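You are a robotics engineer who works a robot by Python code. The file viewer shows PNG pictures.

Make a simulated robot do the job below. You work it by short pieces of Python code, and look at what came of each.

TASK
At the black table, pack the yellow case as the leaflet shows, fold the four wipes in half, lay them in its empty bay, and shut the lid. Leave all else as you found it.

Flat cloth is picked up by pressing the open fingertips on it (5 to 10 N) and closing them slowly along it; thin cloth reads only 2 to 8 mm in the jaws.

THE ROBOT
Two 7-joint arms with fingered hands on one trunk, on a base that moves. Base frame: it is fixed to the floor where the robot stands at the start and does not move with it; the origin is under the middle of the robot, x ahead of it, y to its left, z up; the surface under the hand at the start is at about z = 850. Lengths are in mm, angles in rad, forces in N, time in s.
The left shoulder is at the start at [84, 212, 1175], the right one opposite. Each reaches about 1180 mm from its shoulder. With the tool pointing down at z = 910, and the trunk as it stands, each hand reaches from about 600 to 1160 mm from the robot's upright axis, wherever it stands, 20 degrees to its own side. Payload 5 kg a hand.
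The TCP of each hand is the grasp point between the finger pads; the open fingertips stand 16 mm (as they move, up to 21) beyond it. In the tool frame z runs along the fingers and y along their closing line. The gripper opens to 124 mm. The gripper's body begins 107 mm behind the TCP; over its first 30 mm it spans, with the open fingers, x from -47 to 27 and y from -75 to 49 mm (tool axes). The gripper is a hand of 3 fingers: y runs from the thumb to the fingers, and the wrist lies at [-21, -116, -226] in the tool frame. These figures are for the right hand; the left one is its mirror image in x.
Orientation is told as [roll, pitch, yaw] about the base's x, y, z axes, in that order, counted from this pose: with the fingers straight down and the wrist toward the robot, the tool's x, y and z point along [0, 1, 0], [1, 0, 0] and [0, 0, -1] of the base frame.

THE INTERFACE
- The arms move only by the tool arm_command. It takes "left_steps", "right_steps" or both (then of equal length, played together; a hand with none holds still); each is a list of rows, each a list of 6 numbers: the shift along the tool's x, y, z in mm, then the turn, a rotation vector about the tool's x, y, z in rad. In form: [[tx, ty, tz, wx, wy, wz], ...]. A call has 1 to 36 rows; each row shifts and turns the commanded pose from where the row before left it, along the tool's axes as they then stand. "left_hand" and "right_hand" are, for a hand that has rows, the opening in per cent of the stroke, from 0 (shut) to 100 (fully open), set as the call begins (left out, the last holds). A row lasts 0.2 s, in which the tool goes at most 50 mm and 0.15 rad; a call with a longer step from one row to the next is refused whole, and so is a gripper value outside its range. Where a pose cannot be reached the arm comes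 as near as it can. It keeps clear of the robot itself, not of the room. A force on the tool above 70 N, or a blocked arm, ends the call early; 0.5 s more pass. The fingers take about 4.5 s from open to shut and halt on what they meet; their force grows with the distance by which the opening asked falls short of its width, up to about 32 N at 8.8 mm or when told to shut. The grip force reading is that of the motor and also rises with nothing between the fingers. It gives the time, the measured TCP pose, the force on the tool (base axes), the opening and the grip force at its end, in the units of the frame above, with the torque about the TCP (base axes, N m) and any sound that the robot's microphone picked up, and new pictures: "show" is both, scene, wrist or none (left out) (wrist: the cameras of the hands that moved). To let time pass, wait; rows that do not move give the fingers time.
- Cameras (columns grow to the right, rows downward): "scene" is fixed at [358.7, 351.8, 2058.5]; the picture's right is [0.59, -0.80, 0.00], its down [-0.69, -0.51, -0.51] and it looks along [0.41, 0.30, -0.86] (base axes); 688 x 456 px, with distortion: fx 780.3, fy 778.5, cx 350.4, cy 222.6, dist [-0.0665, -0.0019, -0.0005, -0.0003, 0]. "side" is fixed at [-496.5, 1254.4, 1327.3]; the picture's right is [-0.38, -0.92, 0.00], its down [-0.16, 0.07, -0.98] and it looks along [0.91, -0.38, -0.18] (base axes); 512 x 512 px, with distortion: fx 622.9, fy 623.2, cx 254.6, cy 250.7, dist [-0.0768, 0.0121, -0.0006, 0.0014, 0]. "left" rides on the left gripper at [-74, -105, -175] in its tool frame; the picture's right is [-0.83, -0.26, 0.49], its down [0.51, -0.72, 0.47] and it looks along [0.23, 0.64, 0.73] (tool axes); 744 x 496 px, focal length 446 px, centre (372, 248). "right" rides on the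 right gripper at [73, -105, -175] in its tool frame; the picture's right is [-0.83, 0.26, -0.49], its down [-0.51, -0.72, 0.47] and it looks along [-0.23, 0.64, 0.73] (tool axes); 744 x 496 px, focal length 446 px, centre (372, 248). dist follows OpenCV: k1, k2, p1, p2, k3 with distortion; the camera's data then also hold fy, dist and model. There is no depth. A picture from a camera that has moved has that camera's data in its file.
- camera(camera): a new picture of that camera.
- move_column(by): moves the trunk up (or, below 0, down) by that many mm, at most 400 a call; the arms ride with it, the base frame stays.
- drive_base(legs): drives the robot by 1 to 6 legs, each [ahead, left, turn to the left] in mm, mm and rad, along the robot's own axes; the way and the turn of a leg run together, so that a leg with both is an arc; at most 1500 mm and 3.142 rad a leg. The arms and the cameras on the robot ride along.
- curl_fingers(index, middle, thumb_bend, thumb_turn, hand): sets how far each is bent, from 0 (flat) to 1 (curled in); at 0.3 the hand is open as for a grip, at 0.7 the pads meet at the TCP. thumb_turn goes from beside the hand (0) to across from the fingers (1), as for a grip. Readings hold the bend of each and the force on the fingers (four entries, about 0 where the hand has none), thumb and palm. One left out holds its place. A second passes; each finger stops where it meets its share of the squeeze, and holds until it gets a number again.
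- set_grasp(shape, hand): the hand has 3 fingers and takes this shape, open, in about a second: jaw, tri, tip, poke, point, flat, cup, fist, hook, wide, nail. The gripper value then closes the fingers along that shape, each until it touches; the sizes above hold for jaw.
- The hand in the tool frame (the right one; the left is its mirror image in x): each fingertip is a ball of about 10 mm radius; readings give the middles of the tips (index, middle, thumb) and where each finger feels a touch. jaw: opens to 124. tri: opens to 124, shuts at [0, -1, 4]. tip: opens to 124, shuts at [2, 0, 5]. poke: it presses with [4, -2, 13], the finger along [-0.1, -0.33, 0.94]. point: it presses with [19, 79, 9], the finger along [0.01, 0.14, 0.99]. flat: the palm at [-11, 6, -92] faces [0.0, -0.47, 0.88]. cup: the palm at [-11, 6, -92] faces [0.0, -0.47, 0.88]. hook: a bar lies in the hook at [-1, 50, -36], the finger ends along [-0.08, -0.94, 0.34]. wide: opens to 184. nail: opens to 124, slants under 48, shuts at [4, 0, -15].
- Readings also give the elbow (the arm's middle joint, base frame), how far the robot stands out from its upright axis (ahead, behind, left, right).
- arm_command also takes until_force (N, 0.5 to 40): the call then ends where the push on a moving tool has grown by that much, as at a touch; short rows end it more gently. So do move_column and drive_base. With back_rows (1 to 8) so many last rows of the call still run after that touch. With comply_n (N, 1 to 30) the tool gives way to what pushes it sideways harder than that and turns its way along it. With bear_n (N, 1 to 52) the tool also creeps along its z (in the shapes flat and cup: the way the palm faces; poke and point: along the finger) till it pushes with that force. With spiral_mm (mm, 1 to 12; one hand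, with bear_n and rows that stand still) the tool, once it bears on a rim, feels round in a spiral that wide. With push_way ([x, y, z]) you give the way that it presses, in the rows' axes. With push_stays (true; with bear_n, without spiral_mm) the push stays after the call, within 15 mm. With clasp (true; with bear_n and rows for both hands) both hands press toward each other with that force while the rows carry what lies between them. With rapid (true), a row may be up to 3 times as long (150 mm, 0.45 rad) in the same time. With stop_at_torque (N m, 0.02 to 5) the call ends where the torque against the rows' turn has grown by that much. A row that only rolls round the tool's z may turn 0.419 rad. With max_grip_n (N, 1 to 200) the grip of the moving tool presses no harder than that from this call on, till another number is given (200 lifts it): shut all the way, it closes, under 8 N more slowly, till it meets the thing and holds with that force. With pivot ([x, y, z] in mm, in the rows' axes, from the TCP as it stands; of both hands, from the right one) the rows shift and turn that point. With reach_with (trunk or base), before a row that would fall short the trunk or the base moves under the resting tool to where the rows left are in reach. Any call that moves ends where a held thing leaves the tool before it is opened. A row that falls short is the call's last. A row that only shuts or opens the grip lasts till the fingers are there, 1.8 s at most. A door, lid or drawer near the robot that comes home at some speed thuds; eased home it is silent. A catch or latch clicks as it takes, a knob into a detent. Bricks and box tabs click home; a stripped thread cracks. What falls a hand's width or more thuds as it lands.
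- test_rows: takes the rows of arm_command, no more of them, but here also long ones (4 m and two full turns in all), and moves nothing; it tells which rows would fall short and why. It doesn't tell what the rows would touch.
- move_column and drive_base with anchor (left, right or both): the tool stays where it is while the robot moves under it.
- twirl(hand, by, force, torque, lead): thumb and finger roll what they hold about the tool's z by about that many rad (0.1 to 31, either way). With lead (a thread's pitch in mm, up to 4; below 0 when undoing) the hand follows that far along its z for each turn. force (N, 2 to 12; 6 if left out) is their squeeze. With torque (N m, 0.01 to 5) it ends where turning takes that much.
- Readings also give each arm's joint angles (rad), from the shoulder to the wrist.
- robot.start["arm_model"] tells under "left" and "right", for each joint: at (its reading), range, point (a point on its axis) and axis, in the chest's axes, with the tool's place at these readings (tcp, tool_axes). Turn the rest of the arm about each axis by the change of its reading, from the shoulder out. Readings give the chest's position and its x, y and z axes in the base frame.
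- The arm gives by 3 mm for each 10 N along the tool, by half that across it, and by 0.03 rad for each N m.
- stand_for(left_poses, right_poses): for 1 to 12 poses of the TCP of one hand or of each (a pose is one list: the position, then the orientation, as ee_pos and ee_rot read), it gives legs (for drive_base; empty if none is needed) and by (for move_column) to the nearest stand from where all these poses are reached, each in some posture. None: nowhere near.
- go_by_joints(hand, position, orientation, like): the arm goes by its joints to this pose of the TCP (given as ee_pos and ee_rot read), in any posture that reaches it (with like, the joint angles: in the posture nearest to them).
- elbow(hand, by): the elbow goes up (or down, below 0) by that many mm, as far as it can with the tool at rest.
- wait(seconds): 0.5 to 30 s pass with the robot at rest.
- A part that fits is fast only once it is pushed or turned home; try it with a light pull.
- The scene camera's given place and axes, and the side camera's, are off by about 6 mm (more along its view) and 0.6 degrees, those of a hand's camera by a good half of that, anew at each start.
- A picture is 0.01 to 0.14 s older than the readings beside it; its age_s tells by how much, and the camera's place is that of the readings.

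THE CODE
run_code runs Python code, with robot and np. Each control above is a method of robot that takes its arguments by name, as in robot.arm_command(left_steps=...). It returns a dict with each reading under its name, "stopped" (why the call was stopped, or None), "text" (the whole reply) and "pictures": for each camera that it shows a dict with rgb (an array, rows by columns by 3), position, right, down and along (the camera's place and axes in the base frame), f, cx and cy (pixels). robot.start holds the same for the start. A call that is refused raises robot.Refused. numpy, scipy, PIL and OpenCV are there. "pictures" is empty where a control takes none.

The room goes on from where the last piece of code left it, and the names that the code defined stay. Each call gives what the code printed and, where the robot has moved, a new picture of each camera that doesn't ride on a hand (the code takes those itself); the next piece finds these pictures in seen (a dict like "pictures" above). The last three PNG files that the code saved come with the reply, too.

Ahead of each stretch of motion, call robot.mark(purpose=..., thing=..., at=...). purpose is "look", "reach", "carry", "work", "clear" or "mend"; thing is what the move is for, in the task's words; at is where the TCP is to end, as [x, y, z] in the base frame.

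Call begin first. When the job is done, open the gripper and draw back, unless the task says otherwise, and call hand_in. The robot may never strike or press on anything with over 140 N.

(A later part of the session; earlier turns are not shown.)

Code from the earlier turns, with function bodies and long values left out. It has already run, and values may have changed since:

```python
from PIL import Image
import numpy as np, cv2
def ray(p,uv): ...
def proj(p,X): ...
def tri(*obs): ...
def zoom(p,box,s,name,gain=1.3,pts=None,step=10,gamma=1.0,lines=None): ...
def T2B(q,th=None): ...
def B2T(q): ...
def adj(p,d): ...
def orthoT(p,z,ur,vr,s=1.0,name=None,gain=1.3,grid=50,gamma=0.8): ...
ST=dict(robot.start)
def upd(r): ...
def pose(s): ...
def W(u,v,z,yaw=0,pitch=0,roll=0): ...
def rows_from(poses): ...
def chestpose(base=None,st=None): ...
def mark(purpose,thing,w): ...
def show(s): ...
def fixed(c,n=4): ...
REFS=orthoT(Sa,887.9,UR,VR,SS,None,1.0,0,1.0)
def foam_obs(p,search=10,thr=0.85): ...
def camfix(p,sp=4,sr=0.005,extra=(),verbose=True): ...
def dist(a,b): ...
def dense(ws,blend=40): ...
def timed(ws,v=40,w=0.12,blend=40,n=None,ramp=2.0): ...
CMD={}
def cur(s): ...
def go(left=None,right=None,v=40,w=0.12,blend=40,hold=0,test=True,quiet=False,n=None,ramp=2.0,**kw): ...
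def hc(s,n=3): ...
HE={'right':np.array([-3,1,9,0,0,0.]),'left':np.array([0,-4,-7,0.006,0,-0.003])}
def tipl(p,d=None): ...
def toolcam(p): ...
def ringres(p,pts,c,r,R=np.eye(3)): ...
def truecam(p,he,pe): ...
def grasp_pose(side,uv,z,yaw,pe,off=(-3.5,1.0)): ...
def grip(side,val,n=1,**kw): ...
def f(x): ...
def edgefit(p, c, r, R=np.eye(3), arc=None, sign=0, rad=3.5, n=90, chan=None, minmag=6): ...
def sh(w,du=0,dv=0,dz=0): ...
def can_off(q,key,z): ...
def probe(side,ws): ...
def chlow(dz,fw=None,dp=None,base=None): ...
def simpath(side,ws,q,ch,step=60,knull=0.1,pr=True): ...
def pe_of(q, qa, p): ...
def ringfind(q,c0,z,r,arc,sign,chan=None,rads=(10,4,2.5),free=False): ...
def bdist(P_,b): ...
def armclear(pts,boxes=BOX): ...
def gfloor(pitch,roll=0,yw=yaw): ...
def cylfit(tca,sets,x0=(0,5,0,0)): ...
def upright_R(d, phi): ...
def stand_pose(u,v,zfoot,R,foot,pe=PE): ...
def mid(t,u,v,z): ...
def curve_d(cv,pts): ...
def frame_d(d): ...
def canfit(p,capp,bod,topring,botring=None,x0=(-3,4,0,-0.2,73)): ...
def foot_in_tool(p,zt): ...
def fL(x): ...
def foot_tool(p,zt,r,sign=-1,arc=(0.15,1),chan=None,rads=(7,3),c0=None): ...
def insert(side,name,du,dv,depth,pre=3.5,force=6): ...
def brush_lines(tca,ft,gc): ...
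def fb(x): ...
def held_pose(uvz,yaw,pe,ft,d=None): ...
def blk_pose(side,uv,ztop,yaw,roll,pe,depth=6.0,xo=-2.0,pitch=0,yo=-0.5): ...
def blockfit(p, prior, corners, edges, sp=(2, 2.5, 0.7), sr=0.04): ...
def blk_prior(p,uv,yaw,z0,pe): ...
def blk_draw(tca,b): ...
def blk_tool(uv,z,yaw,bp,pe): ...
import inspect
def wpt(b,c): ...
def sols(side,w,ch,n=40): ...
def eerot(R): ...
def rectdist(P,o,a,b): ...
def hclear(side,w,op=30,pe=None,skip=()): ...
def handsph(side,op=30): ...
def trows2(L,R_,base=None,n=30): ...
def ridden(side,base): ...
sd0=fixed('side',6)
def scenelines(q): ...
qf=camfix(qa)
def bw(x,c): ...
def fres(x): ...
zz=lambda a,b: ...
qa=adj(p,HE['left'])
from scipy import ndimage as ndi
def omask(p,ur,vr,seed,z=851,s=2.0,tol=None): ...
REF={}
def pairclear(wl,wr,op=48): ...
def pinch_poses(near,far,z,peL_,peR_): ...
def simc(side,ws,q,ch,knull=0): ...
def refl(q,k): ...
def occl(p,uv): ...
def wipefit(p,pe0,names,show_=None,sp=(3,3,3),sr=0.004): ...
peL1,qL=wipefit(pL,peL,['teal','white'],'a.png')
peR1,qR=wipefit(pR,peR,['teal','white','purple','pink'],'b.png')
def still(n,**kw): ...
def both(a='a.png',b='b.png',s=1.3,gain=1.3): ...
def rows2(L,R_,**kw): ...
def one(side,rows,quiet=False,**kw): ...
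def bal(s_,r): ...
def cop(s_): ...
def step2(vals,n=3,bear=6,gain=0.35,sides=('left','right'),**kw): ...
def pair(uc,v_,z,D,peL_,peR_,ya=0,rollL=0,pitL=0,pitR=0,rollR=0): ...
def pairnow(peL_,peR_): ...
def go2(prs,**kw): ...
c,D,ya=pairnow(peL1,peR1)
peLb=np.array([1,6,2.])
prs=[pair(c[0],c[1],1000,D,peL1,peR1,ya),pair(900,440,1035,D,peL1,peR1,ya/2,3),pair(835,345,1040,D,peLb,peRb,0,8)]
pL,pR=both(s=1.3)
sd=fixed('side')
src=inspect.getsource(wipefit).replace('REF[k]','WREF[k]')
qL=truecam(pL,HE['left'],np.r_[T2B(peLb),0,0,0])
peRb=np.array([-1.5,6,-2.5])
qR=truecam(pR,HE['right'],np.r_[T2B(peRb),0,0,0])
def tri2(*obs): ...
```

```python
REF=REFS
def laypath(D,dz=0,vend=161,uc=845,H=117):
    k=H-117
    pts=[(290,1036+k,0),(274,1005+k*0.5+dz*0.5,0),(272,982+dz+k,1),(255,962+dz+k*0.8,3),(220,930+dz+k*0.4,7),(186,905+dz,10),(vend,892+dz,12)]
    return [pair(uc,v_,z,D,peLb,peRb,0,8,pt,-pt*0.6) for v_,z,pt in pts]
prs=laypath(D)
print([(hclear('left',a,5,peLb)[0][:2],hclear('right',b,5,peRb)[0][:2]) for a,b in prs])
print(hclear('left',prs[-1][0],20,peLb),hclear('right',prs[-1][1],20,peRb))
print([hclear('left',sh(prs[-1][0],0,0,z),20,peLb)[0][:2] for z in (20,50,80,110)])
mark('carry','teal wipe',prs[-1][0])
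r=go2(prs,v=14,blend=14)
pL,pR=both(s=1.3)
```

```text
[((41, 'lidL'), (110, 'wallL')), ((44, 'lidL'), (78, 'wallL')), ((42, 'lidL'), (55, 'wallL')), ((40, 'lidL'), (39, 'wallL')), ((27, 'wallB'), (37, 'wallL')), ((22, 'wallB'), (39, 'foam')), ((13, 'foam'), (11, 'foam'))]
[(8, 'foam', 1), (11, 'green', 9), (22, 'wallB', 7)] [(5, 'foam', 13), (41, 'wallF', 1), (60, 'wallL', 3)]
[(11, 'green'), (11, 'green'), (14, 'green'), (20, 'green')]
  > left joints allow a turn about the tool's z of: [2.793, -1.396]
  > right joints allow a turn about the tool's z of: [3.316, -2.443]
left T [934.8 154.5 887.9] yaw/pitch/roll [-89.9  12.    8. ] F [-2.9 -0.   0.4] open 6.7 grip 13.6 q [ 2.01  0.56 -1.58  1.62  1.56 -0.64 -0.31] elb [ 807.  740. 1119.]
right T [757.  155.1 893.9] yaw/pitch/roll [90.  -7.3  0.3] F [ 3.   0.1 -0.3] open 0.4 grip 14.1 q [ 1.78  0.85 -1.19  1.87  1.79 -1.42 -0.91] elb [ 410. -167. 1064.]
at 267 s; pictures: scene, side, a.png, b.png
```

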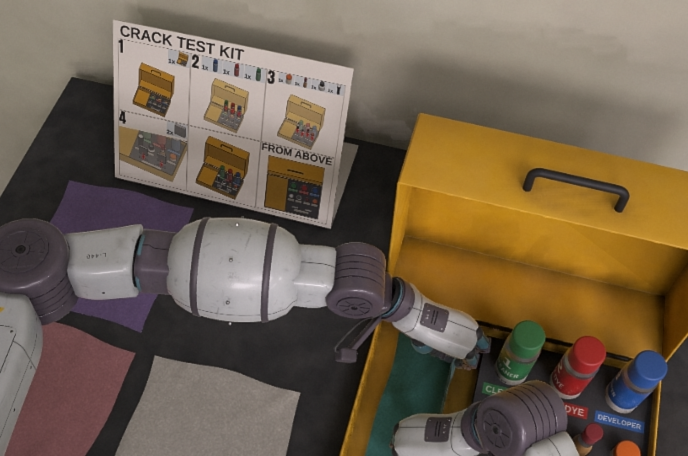

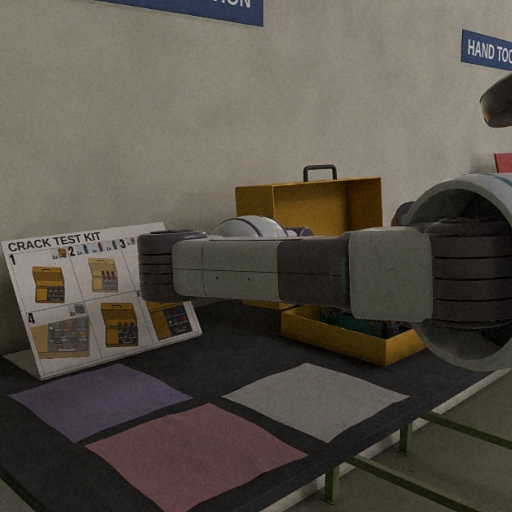

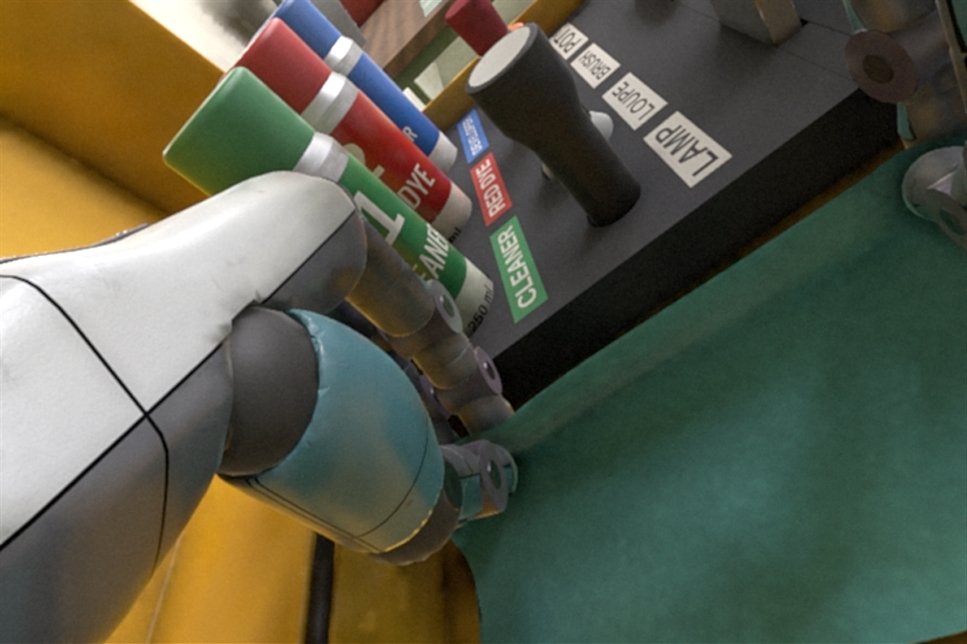

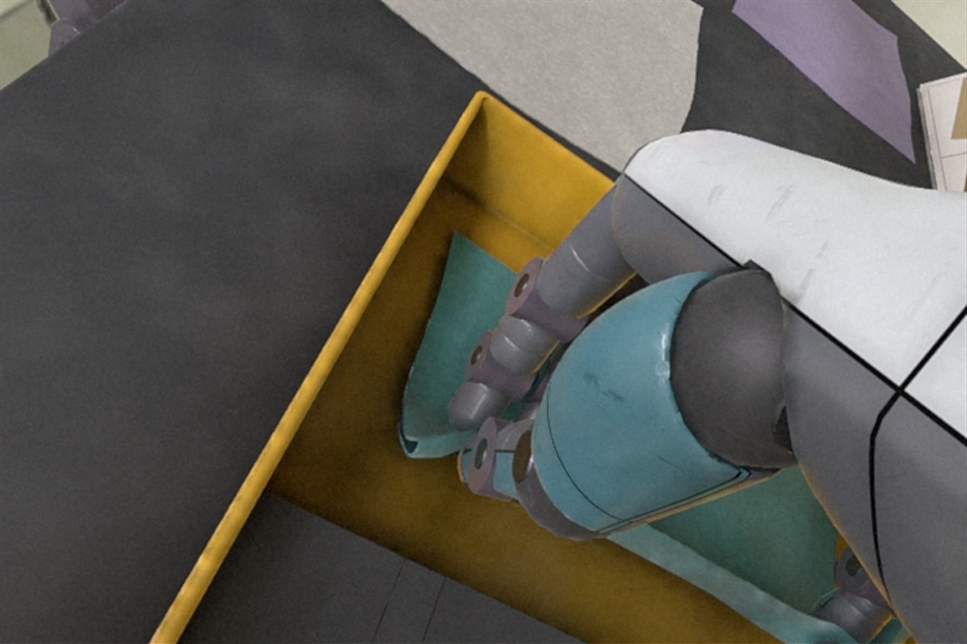

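```python
def release(val=16,lift=75):
    cL=cur('left'); cR=cur('right')
    a=sh(cL,-1.5,0,-3); b=sh(cR,1.5,0,-3)
    mark('clear','wipe',sh(a,0,8,lift))
    pl=[cL,a,a,a,a]+timed([a,sh(a,0,0,30),sh(a,0,8,lift)],22,0.12,15)[1:]
    pr=[cR,b,b,b,b]+timed([b,sh(b,0,0,30),sh(b,0,8,lift)],22,0.12,15)[1:]
    r=upd(robot.arm_command(left_steps=rows_from(pl),right_steps=rows_from(pr),left_hand=val,right_hand=val))
    if r['stopped']: print('STOPPED',r['stopped']); CMD.clear()
    else: CMD['left']=pl[-1]; CMD['right']=pr[-1]
    show('left'); show('right'); return r
r=release()
pL,pR=both(s=1.3)
sc=fixed('scene'); _=zoom(sc,(340,290,520,456),5,'c.png',gain=1.6,gamma=0.8)
```

```text
left T [932.8 163.  959.8] yaw/pitch/roll [-90.   12.    8.1] F [ 0.4  0.  -0.1] open 21.5 grip 0.1 q [ 2.08  0.59 -1.54  1.65  1.61 -0.72 -0.29] elb [ 807.  750. 1153.]
right T [758.1 163.2 965.7] yaw/pitch/roll [89.9 -7.2  0. ] F [-0.2  0.6 -0.5] open 20.7 grip 0.1 q [ 1.86  0.83 -1.16  1.88  1.86 -1.49 -0.85] elb [ 425. -167. 1094.]
at 269 s; pictures: scene, side, a.png, b.png, c.png
```

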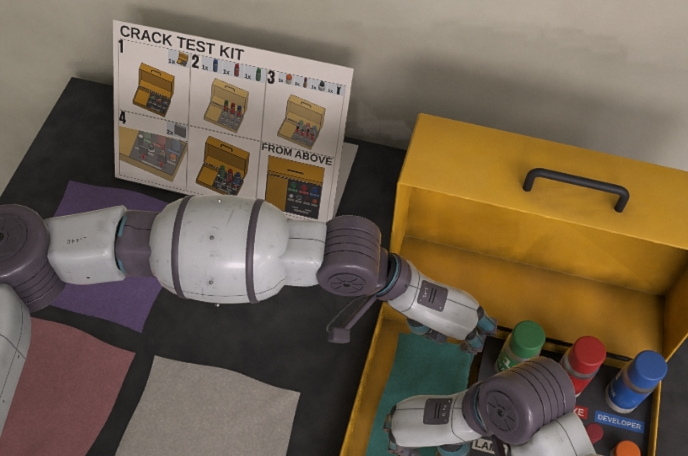

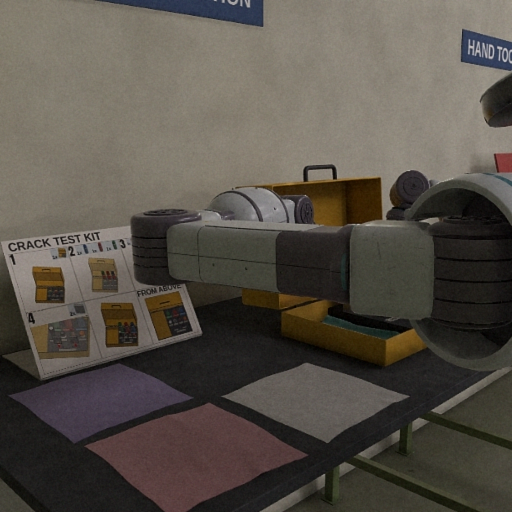

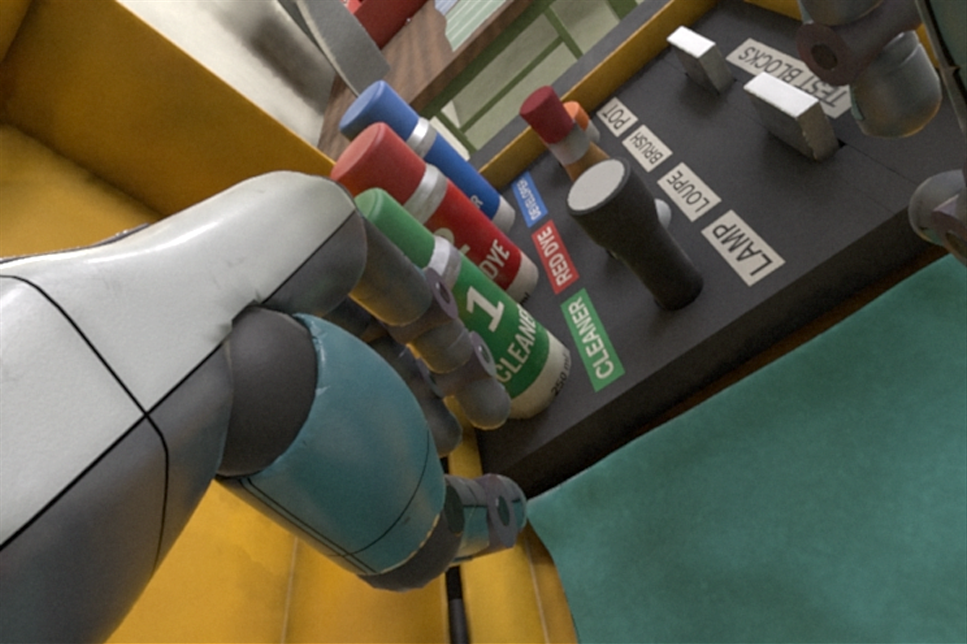

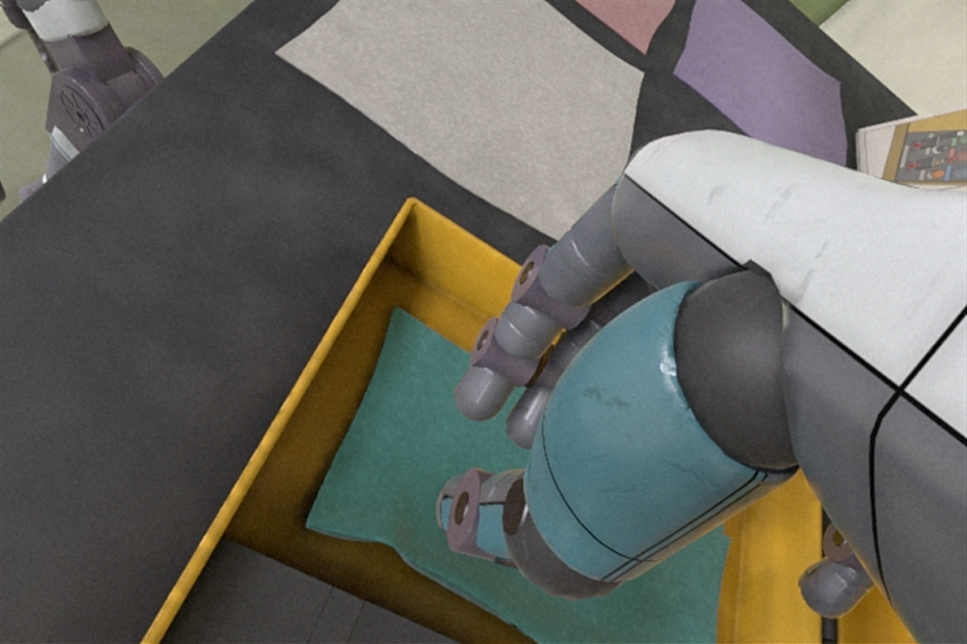

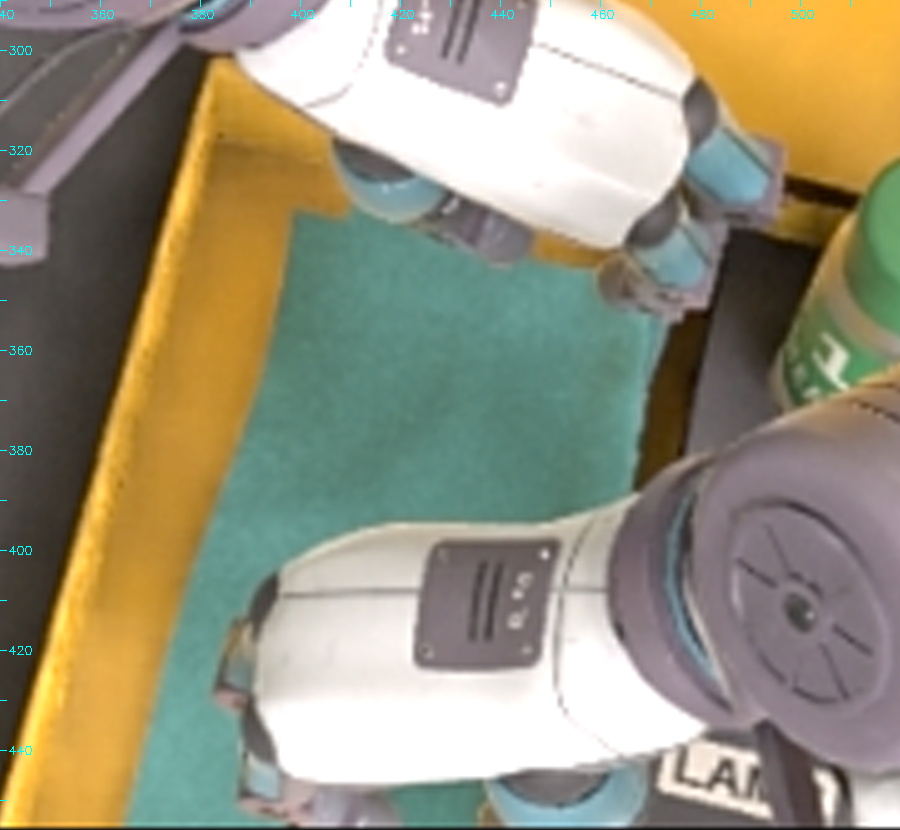

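```python
def pinch_poses(near,far,z,peL_,peR_,pit=0.2):
    ya=np.degrees(np.arctan2(far[1]-near[1],far[0]-near[0]))
    return W(*(np.r_[far,z]-[3,0,0]-peL_),-90+ya,pit,0),W(*(np.r_[near,z]-[3,0,0]-peR_),90+ya,pit,0)
NEAR,FAR=(611,508.5),(794,508)
wl,wr=pinch_poses(NEAR,FAR,866+14,peL1,peR1)
prs=[pair(835,230,985,180,peLb,peRb,0,5,6,-4),pair(740,440,960,183,peL1,peR1),(sh(wl,0,0,25),sh(wr,0,0,25)),(wl,wr)]
ch=chestpose(); simc('right',[cur('right')]+[b for a,b in prs],np.array(ST['right_joint angles']),ch,0.1)
print([hclear('left',w,58,peLb)[0][:2] for w in timed([cur('left')]+[a for a,b in prs],40,0.12,40)])
mark('reach','white wipe',wl)
r=go2(prs,v=40,blend=40,left_hand=47,right_hand=47,max_grip_n=7)
pL=hc('left',3); pR=hc('right',3)
peL2,qL=wipefit(pL,peL1,['white'],'a.png'); peR2,qR=wipefit(pR,peR1,['white','pink'],'b.png')
sc=fixed('scene'); _=orthoT(sc,860,(740,1010),(90,320),3.5,'c.png',grid=25)
```

```text
[747. 224. 988.] [ 1.88  0.78 -1.15  1.94  1.89 -1.43 -0.74] err 0 elb [ 446. -155. 1098.] (159, 'fore', 'lid')
   [651. 434. 962.] [ 1.87  0.55 -1.26  2.23  1.66 -1.21 -0.26] err 0 elb [ 530.  -86. 1073.] (133, 'elbow', 'table')
   [611. 502. 907.] [ 1.82  0.44 -1.38  2.29  1.45 -1.15 -0.09] err 0 elb [ 560.  -42. 1040.] (93, 'elbow', 'case')
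   [611. 502. 882.] [ 1.78  0.44 -1.41  2.28  1.4  -1.13 -0.11] err 0 elb [ 553.  -43. 1024.] (84, 'elbow', 'table')
[(5, 'green'), (15, 'green'), (40, 'green'), (51, 'lidL'), (55, 'wallL'), (53, 'wallL'), (48, 'wallL'), (60, 'wallL'), (78, 'wallL'), (99, 'wallL'), (115, 'wallL'), (132, 'wallL'), (143, 'wallL'), (141, 'wallL')]
  > left joints allow a turn about the tool's z of: [3.142, -1.396]
  > right joints allow a turn about the tool's z of: [2.443, -3.316]
left T [790.3 502.2 875.8] yaw/pitch/roll [-90.1   0.2  -0.1] F [ 0.3 -0.   0. ] open 57.0 grip 0.1 q [ 2.03  1.27 -1.63  2.2   1.71 -0.86 -0.42] elb [ 642. 1026. 1150.]
right T [610.8 502.9 880.5] yaw/pitch/roll [89.9  0.1 -0.1] F [-0.   0.2 -0.6] open 56.6 grip 0.0 q [ 1.76  0.44 -1.39  2.28  1.39 -1.16 -0.11] elb [ 552.  -39. 1013.]
left n 7 pe [0.2 5.3 3. ] rot [-0.01 -0.    0.  ] rms 0.14
numpy/_core/fromnumeric.py:3860: RuntimeWarning: Mean of empty slice.
  return _methods._mean(a, axis=axis, dtype=dtype,
numpy/_core/_methods.py:144: RuntimeWarning: invalid value encountered in scalar divide
  ret = ret.dtype.type(ret / rcount)
right n 0 pe [-2.7  6.3 -1.7] rot [0. 0. 0.] rms nan
Traceback (most recent call last):
  File "code130", line 12, in <module>
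    peL2,qL=wipefit(pL,peL1,['white'],'a.png'); peR2,qR=wipefit(pR,peR1,['white','pink'],'b.png')
                                                        ~~~~~~~^^^^^^^^^^^^^^^^^^^^^^^^^^^^^^^^^^
  File "code6", line 11, in T2B
    return np.stack([q[...,0]*c-q[...,1]*s,q[...,0]*s+q[...,1]*c,q[...,2]],-1)
                     ~^^^^^^^
IndexError: index 0 is out of bounds for axis 0 with size 0
at 272 s; pictures: scene, side, a.png
```

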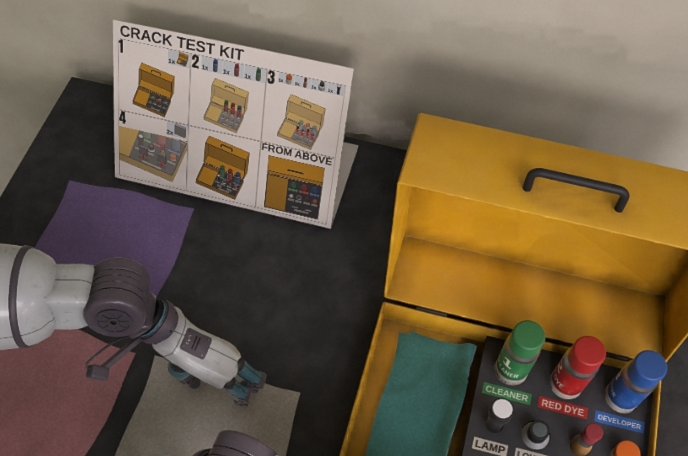

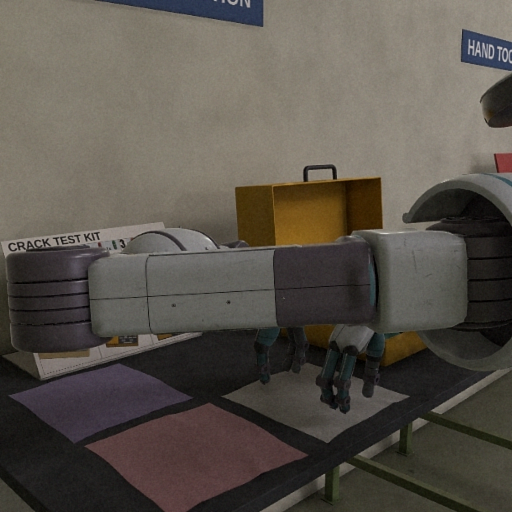

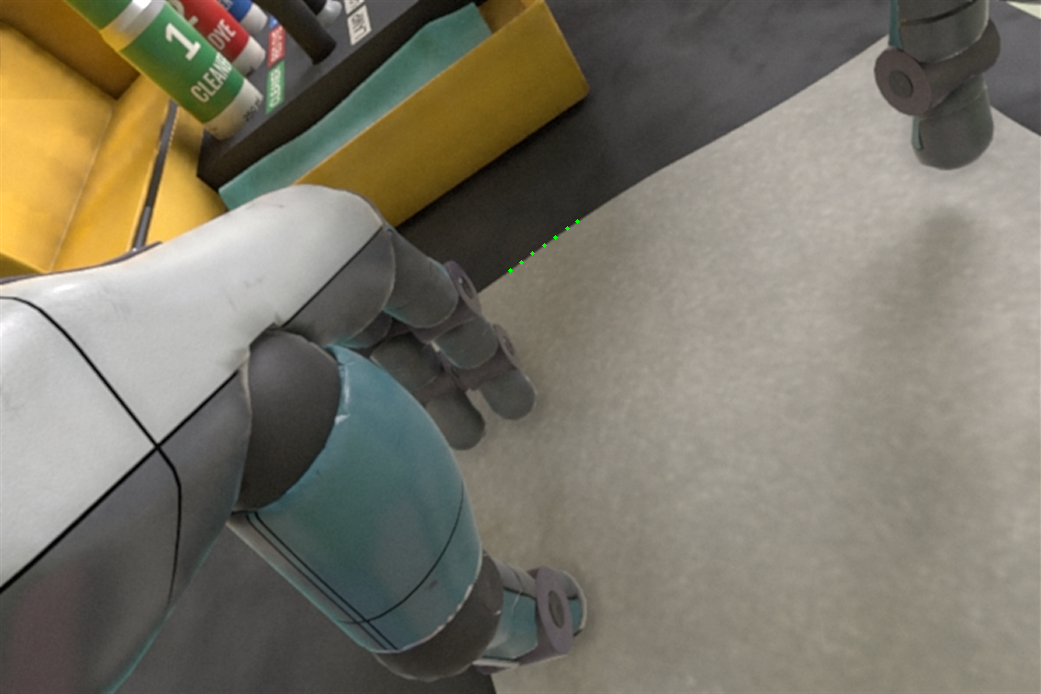

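```python
qL=truecam(pL,HE['left'],np.r_[T2B(peL1),0,0,0]); qR=truecam(pR,HE['right'],np.r_[T2B(peR1),0,0,0])
a=orthoT(qL,851,(540,850),(350,700),2,None,grid=25); b=orthoT(qR,851,(540,850),(350,700),2,None,grid=25)
Image.fromarray(np.hstack([b,a])).save('a.png')
sc=fixed('scene'); _=orthoT(sc,860,(740,1010),(90,320),3.5,'c.png',grid=25)
def edge_v(q,u,v0,sgn,z=851,rg=14):
    vs=v0+np.linspace(-rg,rg,113); g=cv2.GaussianBlur(q['rgb'].astype(np.float32),(0,0),0.8).sum(2); out=[]
    for du in (-3,0,3):
        uv=proj(q,T2B(np.c_[np.full(113,u+du),vs,np.full(113,z)])); pr_=ndi.map_coordinates(g,[uv[:,1],uv[:,0]],order=1,mode='nearest')
        out.append(vs[(-sgn*np.gradient(ndi.gaussian_filter1d(pr_,2))).argmax()])
    return round(float(np.median(out)),1)
print('left edge by right cam',[(u,edge_v(qR,u,632,1)) for u in (580,595,611)])
print('right edge by left cam',[(u,edge_v(qL,u,383,-1)) for u in (595,611,650,700,740,770)])
```

```text
left edge by right cam [(580, 633.2), (595, 632.0), (611, 631.8)]
right edge by left cam [(595, 386.5), (611, 386.5), (650, 383.8), (700, 378.5), (740, 379.2), (770, 382.0)]
at 272 s; pictures: a.png, c.png
```

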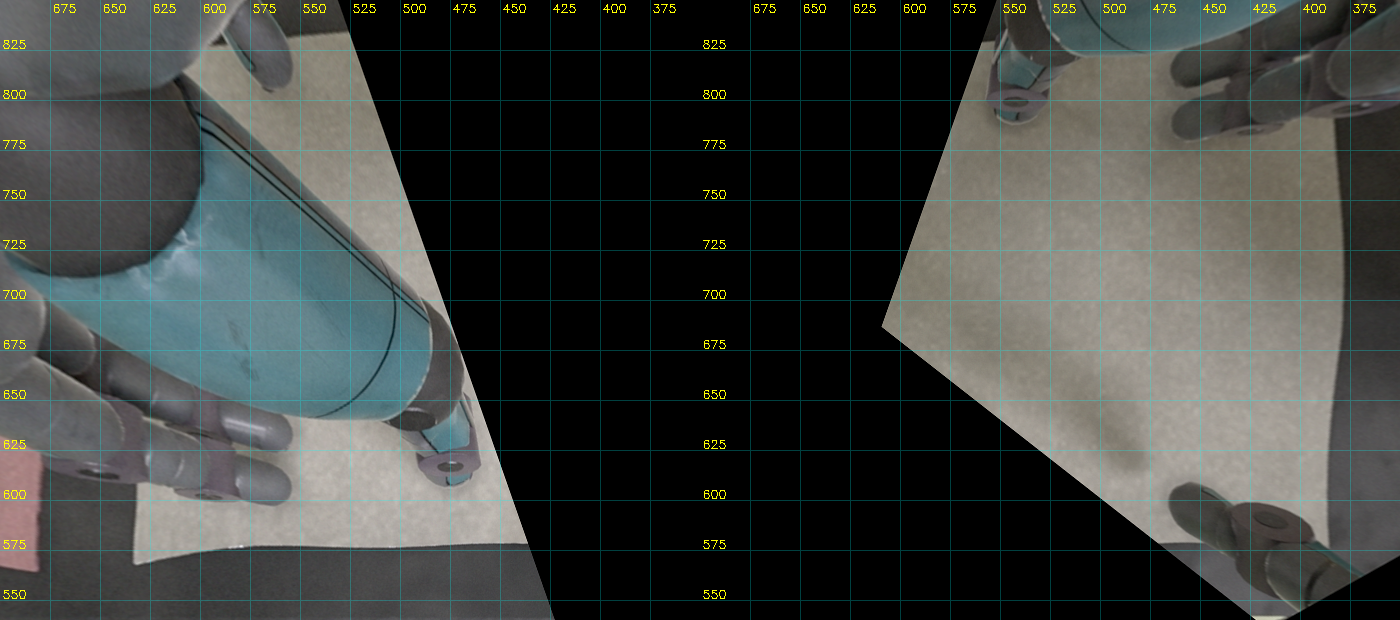

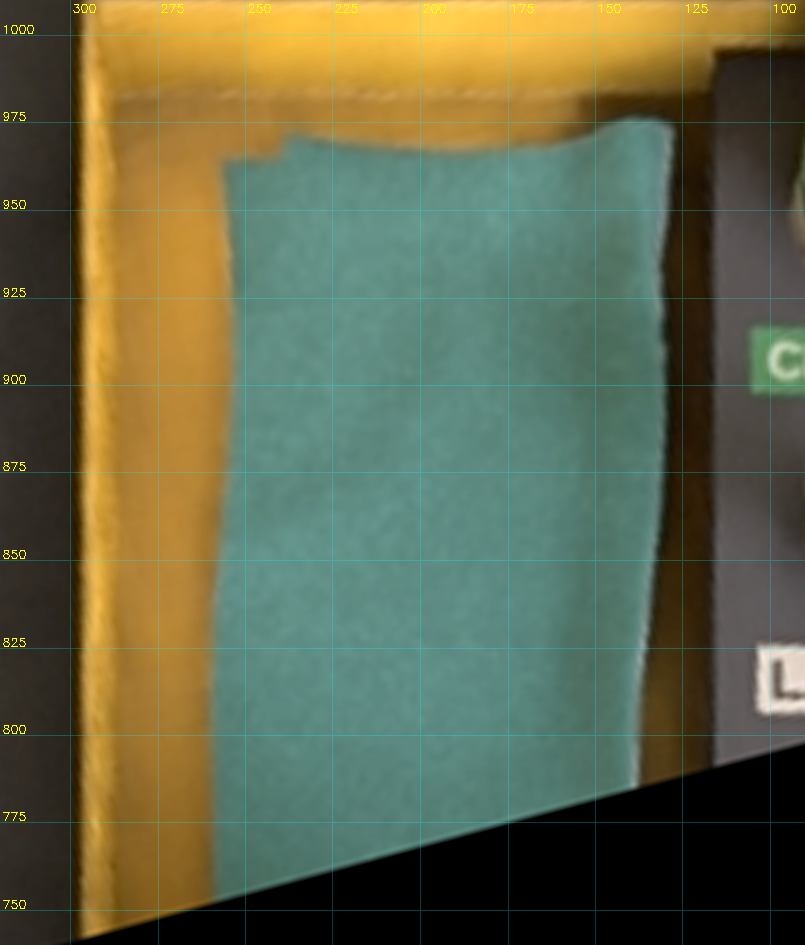

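```python
mark('work','white wipe',sh(cur('left'),0,0,-13))
r=step2(None,7,bear=7)
if max(abs(cop('left')+5),abs(cop('right')+5))>15: r=step2(None,2,bear=7)
r=step2(0,4,bear=6,gain=0.2,max_grip_n=7)
pL,pR=both(s=1.3)
```

```text
l t 273.9 [790.3 501.5 864.3] pit -0.1 Ft [ 0.2  0.3 -7.9] cop x 3 y -36 op 58.1 g 0.1 tips [[-9.0, 38.6, 5.4], [16.4, 39.7, 4.1], [-0.5, -40.0, 4.0]] ff [0.0, 0.0, 0.0] tch None
r t 273.9 [611.1 502.5 867.1] pit 0.1 Ft [-0.7  0.4 -7.3] cop x -11 y -6 op 57.0 g 0.0 tips [[8.7, 39.6, 5.1], [-14.8, 39.1, 4.6], [-0.4, -39.8, 2.4]] ff [0.1, 0.0, 0.4] tch [None, None, [4.9, -44.7, 15.8]]
l t 274.8 [790.4 501.7 863.8] pit -0.2 Ft [ 1.  -0.5 -5.5] cop x 1 y 17 op 58.8 g 0.0 tips [[-8.4, 38.6, 4.6], [15.1, 39.1, 4.2], [-0.4, -39.8, 3.5]] ff [0.0, 0.1, 0.1] tch None
r t 274.8 [611.1 502.5 867.4] pit 0.3 Ft [-0.5 -0.  -8.2] cop x -1 y -24 op 57.7 g 0.0 tips [[9.2, 38.2, 4.8], [-14.8, 39.1, 4.6], [0.7, -40.0, 4.8]] ff [0.1, 0.0, 1.4] tch [None, None, [6.0, -44.7, 15.6]]
l t 276.1 [790.  502.4 864.2] pit -0.2 Ft [-1.6 -1.6 -7.4] cop x -3 y -17 op 46.2 g 0.0 tips [[-8.1, 37.6, 5.3], [15.6, 25.2, 3.1], [0.3, -35.7, 4.4]] ff [0.1, 0.0, 0.2] tch None
r t 276.1 [610.8 503.1 867.4] pit 0.4 Ft [ 0.3  0.7 -5.5] cop x 3 y 23 op 44.0 g 0.0 tips [[8.0, 37.0, 4.6], [-16.2, 21.2, 5.0], [0.1, -35.7, 2.5]] ff [0.0, 0.0, 0.0] tch None
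at 276 s; pictures: scene, side, a.png, b.png
```

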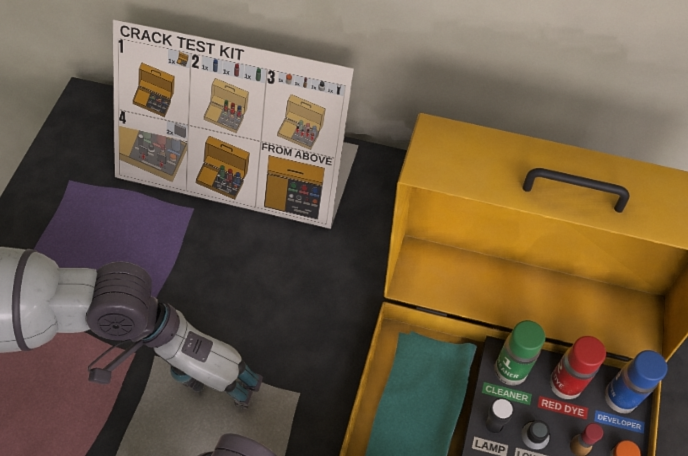

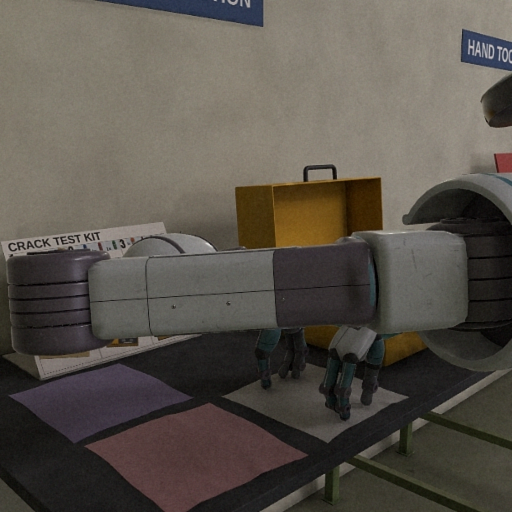

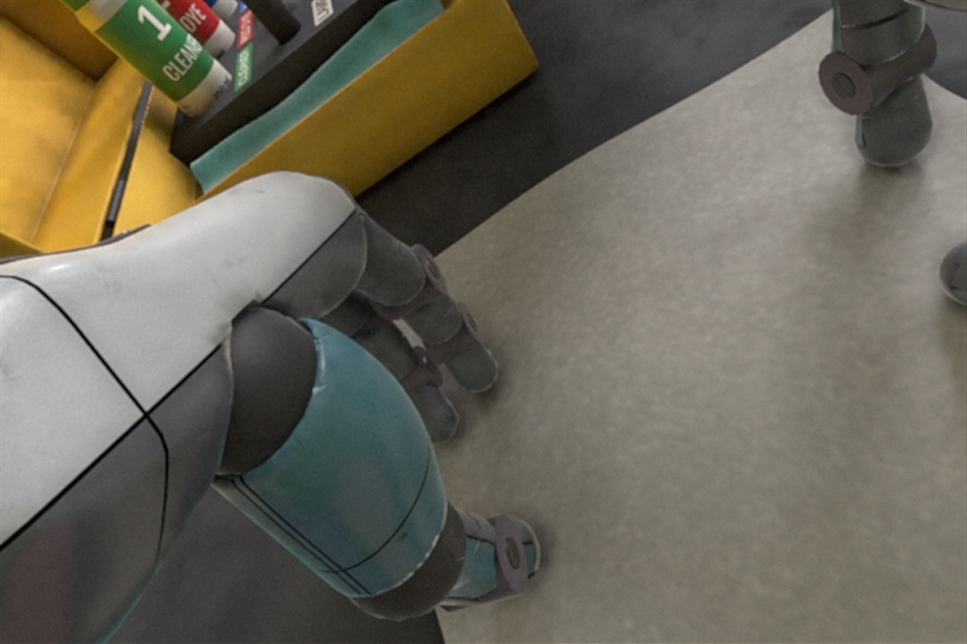

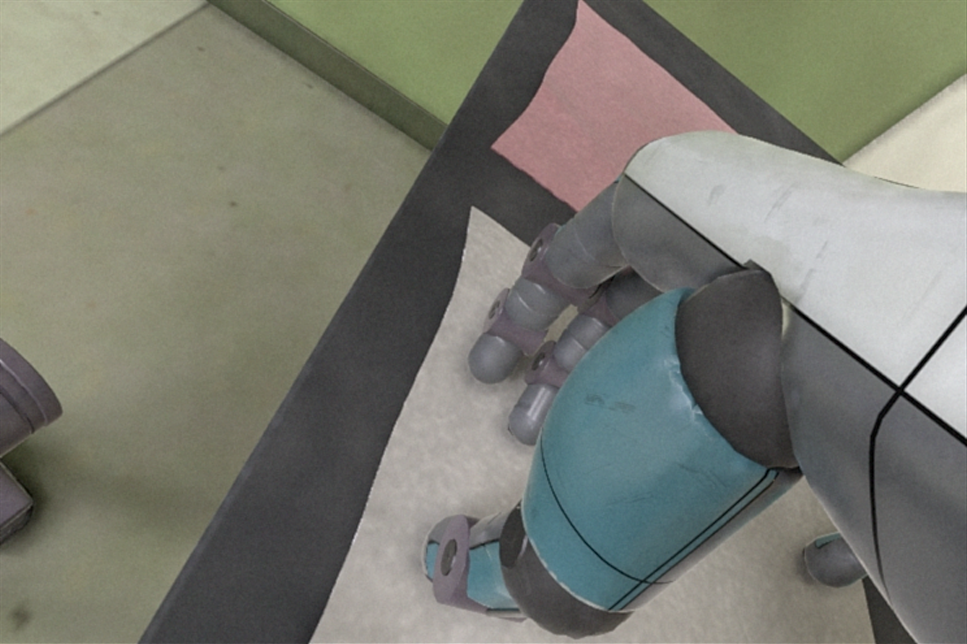

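```python
r=step2(None,4,bear=6,gain=0.2)
r=step2(None,3,bear=6,gain=0.2)
pL,pR=both(s=1.3)
```

```text
l t 277.4 [790.3 501.5 863.6] pit -0.0 Ft [ 1.2  0.9 -5. ] cop x -14 y 2 op 31.4 g 7.1 tips [[-8.6, 30.6, 3.8], [15.8, 13.5, 4.5], [-0.9, -24.3, 3.0]] ff [0.0, 0.1, 0.0] tch None
r t 277.4 [610.8 503.1 867.1] pit 0.4 Ft [-0.6  3.1 -5.1] cop x 13 y 42 op 29.6 g 7.2 tips [[7.2, 33.4, 5.4], [-16.1, 7.4, 3.3], [1.6, -25.4, 2.3]] ff [0.0, 0.1, 0.0] tch None
l t 278.8 [790.2 501.5 863.8] pit 0.1 Ft [-0.3  2.2 -6.8] cop x -1 y 1 op 16.6 g 7.6 tips [[-7.6, 23.1, 5.3], [16.0, 5.3, 4.1], [-0.2, -17.4, 2.7]] ff [0.0, 0.0, 0.0] tch None
r t 278.8 [610.5 503.9 866.6] pit 0.5 Ft [-0.3  3.8 -5.9] cop x 11 y 29 op 14.1 g 6.6 tips [[7.6, 23.1, 3.3], [-16.2, 0.4, 4.9], [1.3, -15.1, 0.9]] ff [0.0, 0.0, 0.0] tch None
at 279 s; pictures: scene, side, a.png, b.png
```

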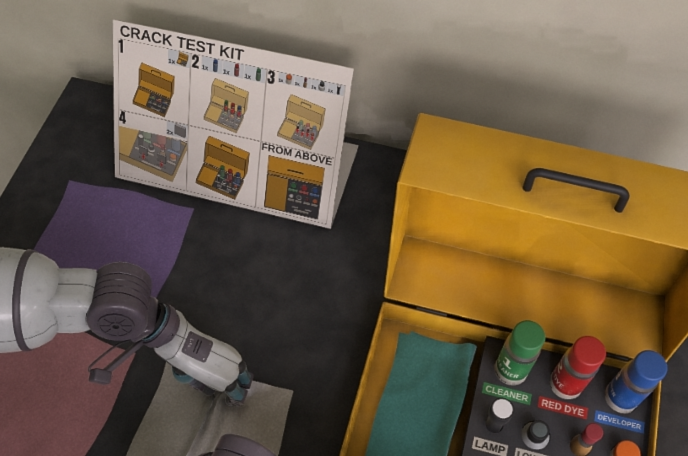

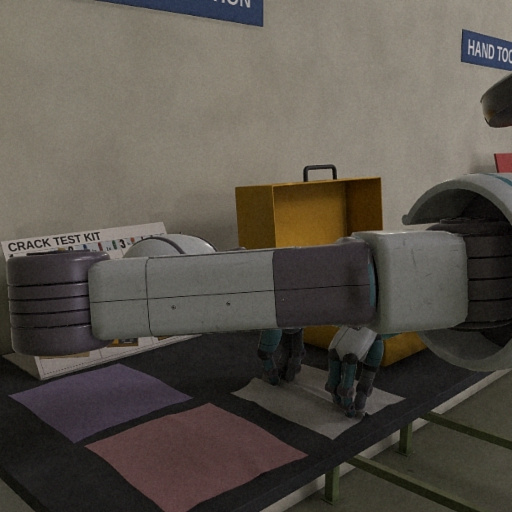

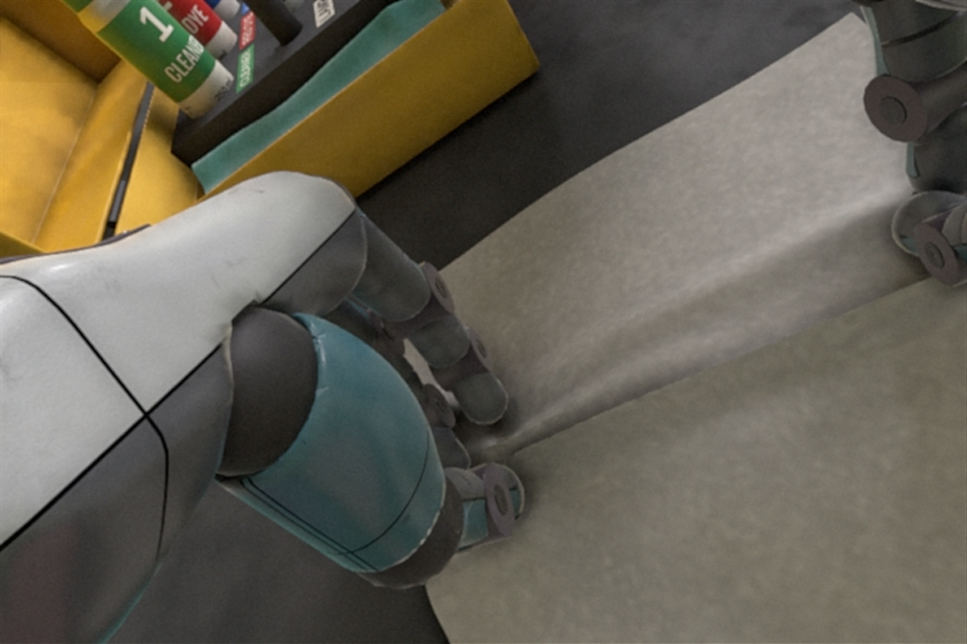

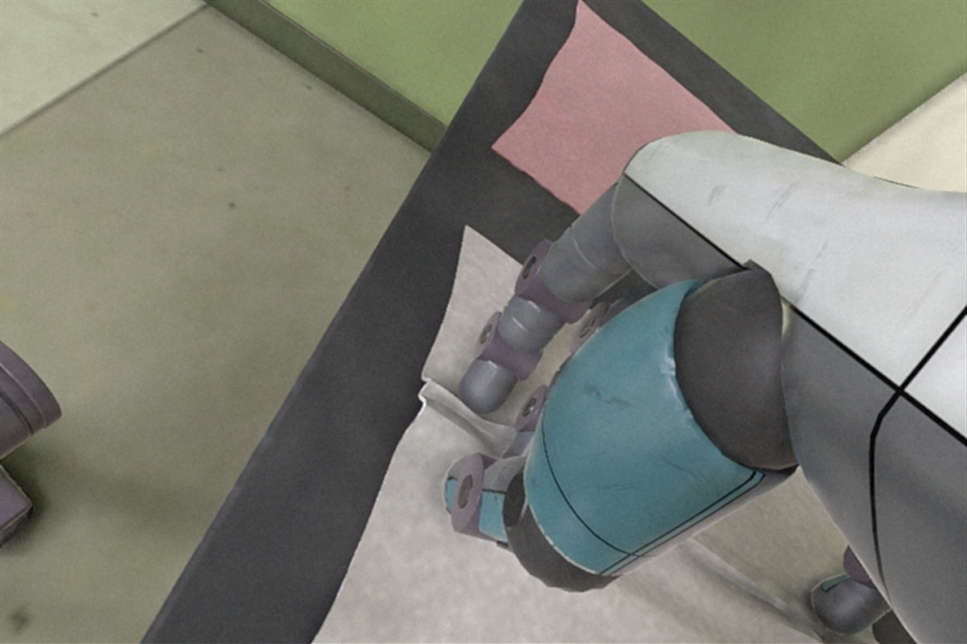

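```python
r=step2(None,4,bear=5,gain=0.2)
r=step2(0,4,bear=3,gain=0.0,max_grip_n=14)
pL,pR=both(s=1.3)
sc=fixed('scene',2); _=orthoT(sc,851,(640,850),(350,670),3,'c.png',grid=25)
```

```text
l t 280.4 [790.  502.1 863.9] pit -0.1 Ft [ 0.2  0.1 -5.9] cop x 3 y -4 op 10.4 g 6.5 tips [[-8.4, 17.1, 4.1], [15.2, 0.6, 3.7], [-1.4, -14.1, 1.7]] ff [0.1, 0.0, 0.0] tch None
r t 280.4 [610.4 503.6 866.9] pit 0.8 Ft [-0.6  2.9 -4.3] cop x 16 y 18 op 8.1 g 6.7 tips [[8.0, 19.1, 4.7], [-16.2, 0.4, 4.9], [0.5, -12.1, 1.5]] ff [0.0, 0.0, 0.0] tch None
l t 281.8 [790.4 502.1 863.6] pit -0.1 Ft [ 0.7  0.5 -2.7] cop x -7 y -16 op 3.3 g 14.3 tips [[-8.4, 11.3, 2.5], [15.8, -0.9, 4.3], [-1.2, -6.0, 1.2]] ff [0.1, 0.0, 0.0] tch None
r t 281.8 [610.5 502.6 865.5] pit 0.5 Ft [-0.5  0.5 -2.2] cop x 6 y 3 op 7.0 g 14.1 tips [[8.1, 11.9, 3.3], [-14.8, -2.2, 2.1], [1.5, -7.2, 0.3]] ff [0.0, 0.0, 0.1] tch None
at 282 s; pictures: scene, side, a.png, b.png, c.png
```

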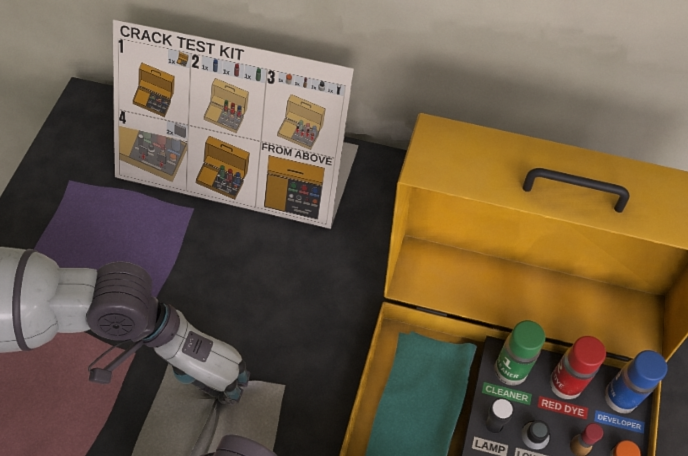

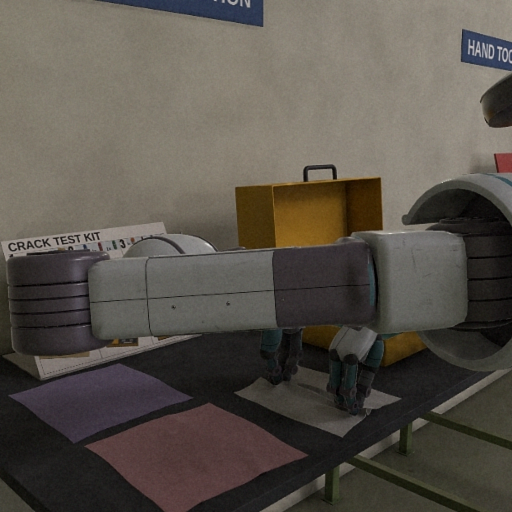

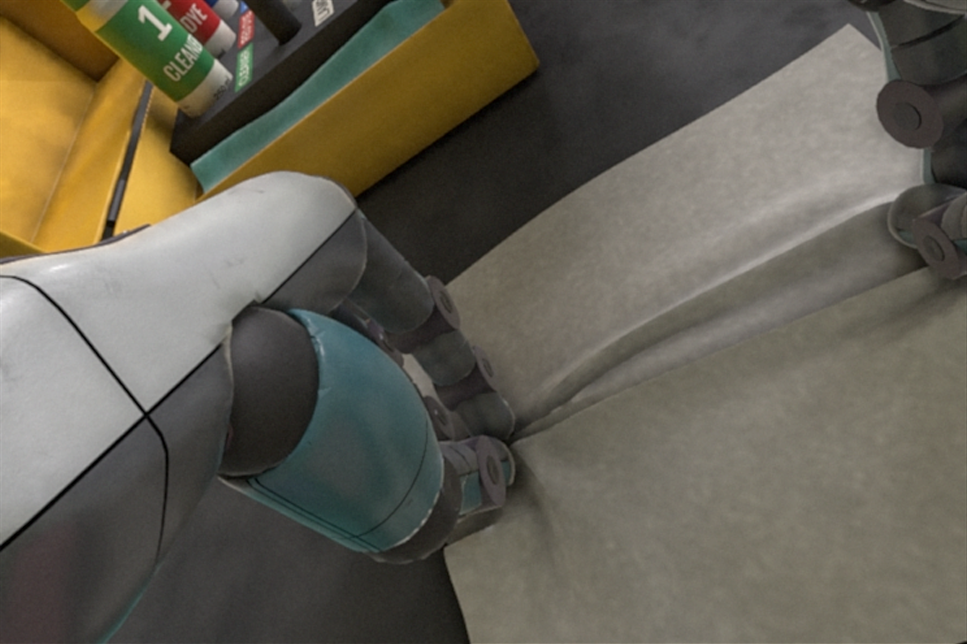

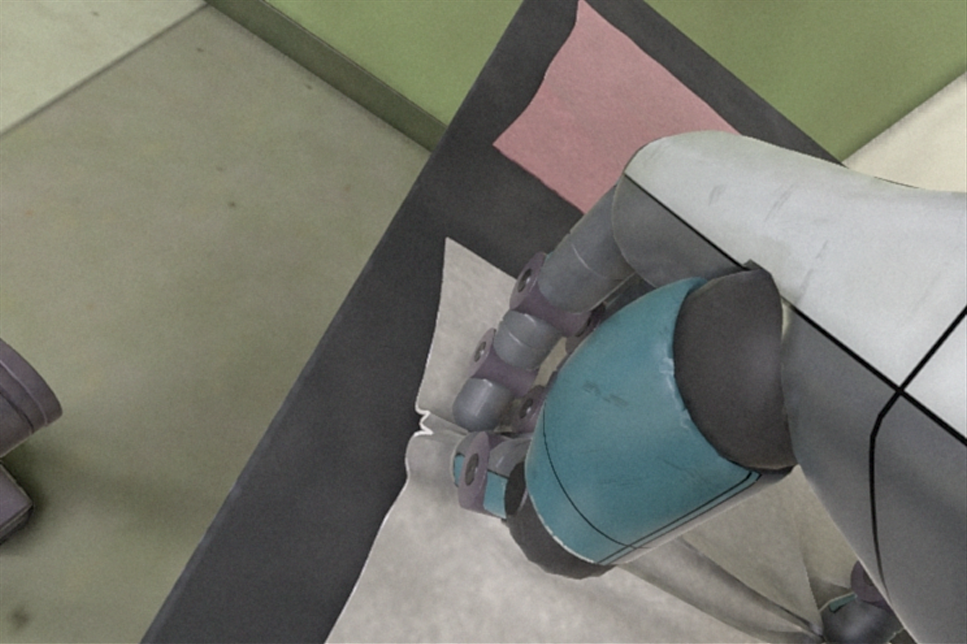

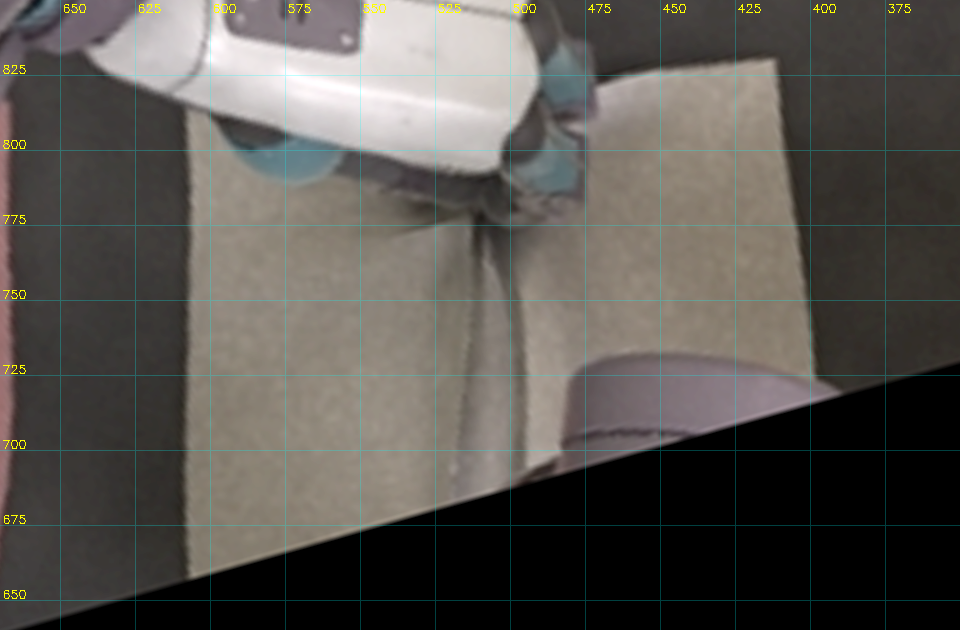

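```python
cL=pose('left'); cR=pose('right')
r=go(left=[sh(cL,0,0,45)],right=[sh(cR,0,0,45)],v=10,quiet=True)
for s_ in('left','right'): bal(s_,r)
pL,pR=both(s=1.3)
```

```text
> left joints allow a turn about the tool's z of: [2.967, -1.396]
  > right joints allow a turn about the tool's z of: [2.443, -2.094]
l t 283.5 [790.6 502.4 907.4] pit -0.2 Ft [-0.1  0.2 -0. ] cop x nan y nan op 1.9 g 14.1 tips [[-8.7, 11.9, 3.4], [15.1, -1.5, 2.9], [-2.0, -4.4, 0.2]] ff [0.0, 0.1, 0.0] tch None
r t 283.5 [610.6 502.3 909. ] pit 0.5 Ft [-0.1  0.1  0.5] cop x nan y nan op 7.0 g 13.4 tips [[8.1, 11.9, 3.3], [-14.8, -2.2, 2.1], [2.4, -5.9, -0.1]] ff [0.0, 0.0, 0.0] tch None
at 284 s; pictures: scene, side, a.png, b.png
```

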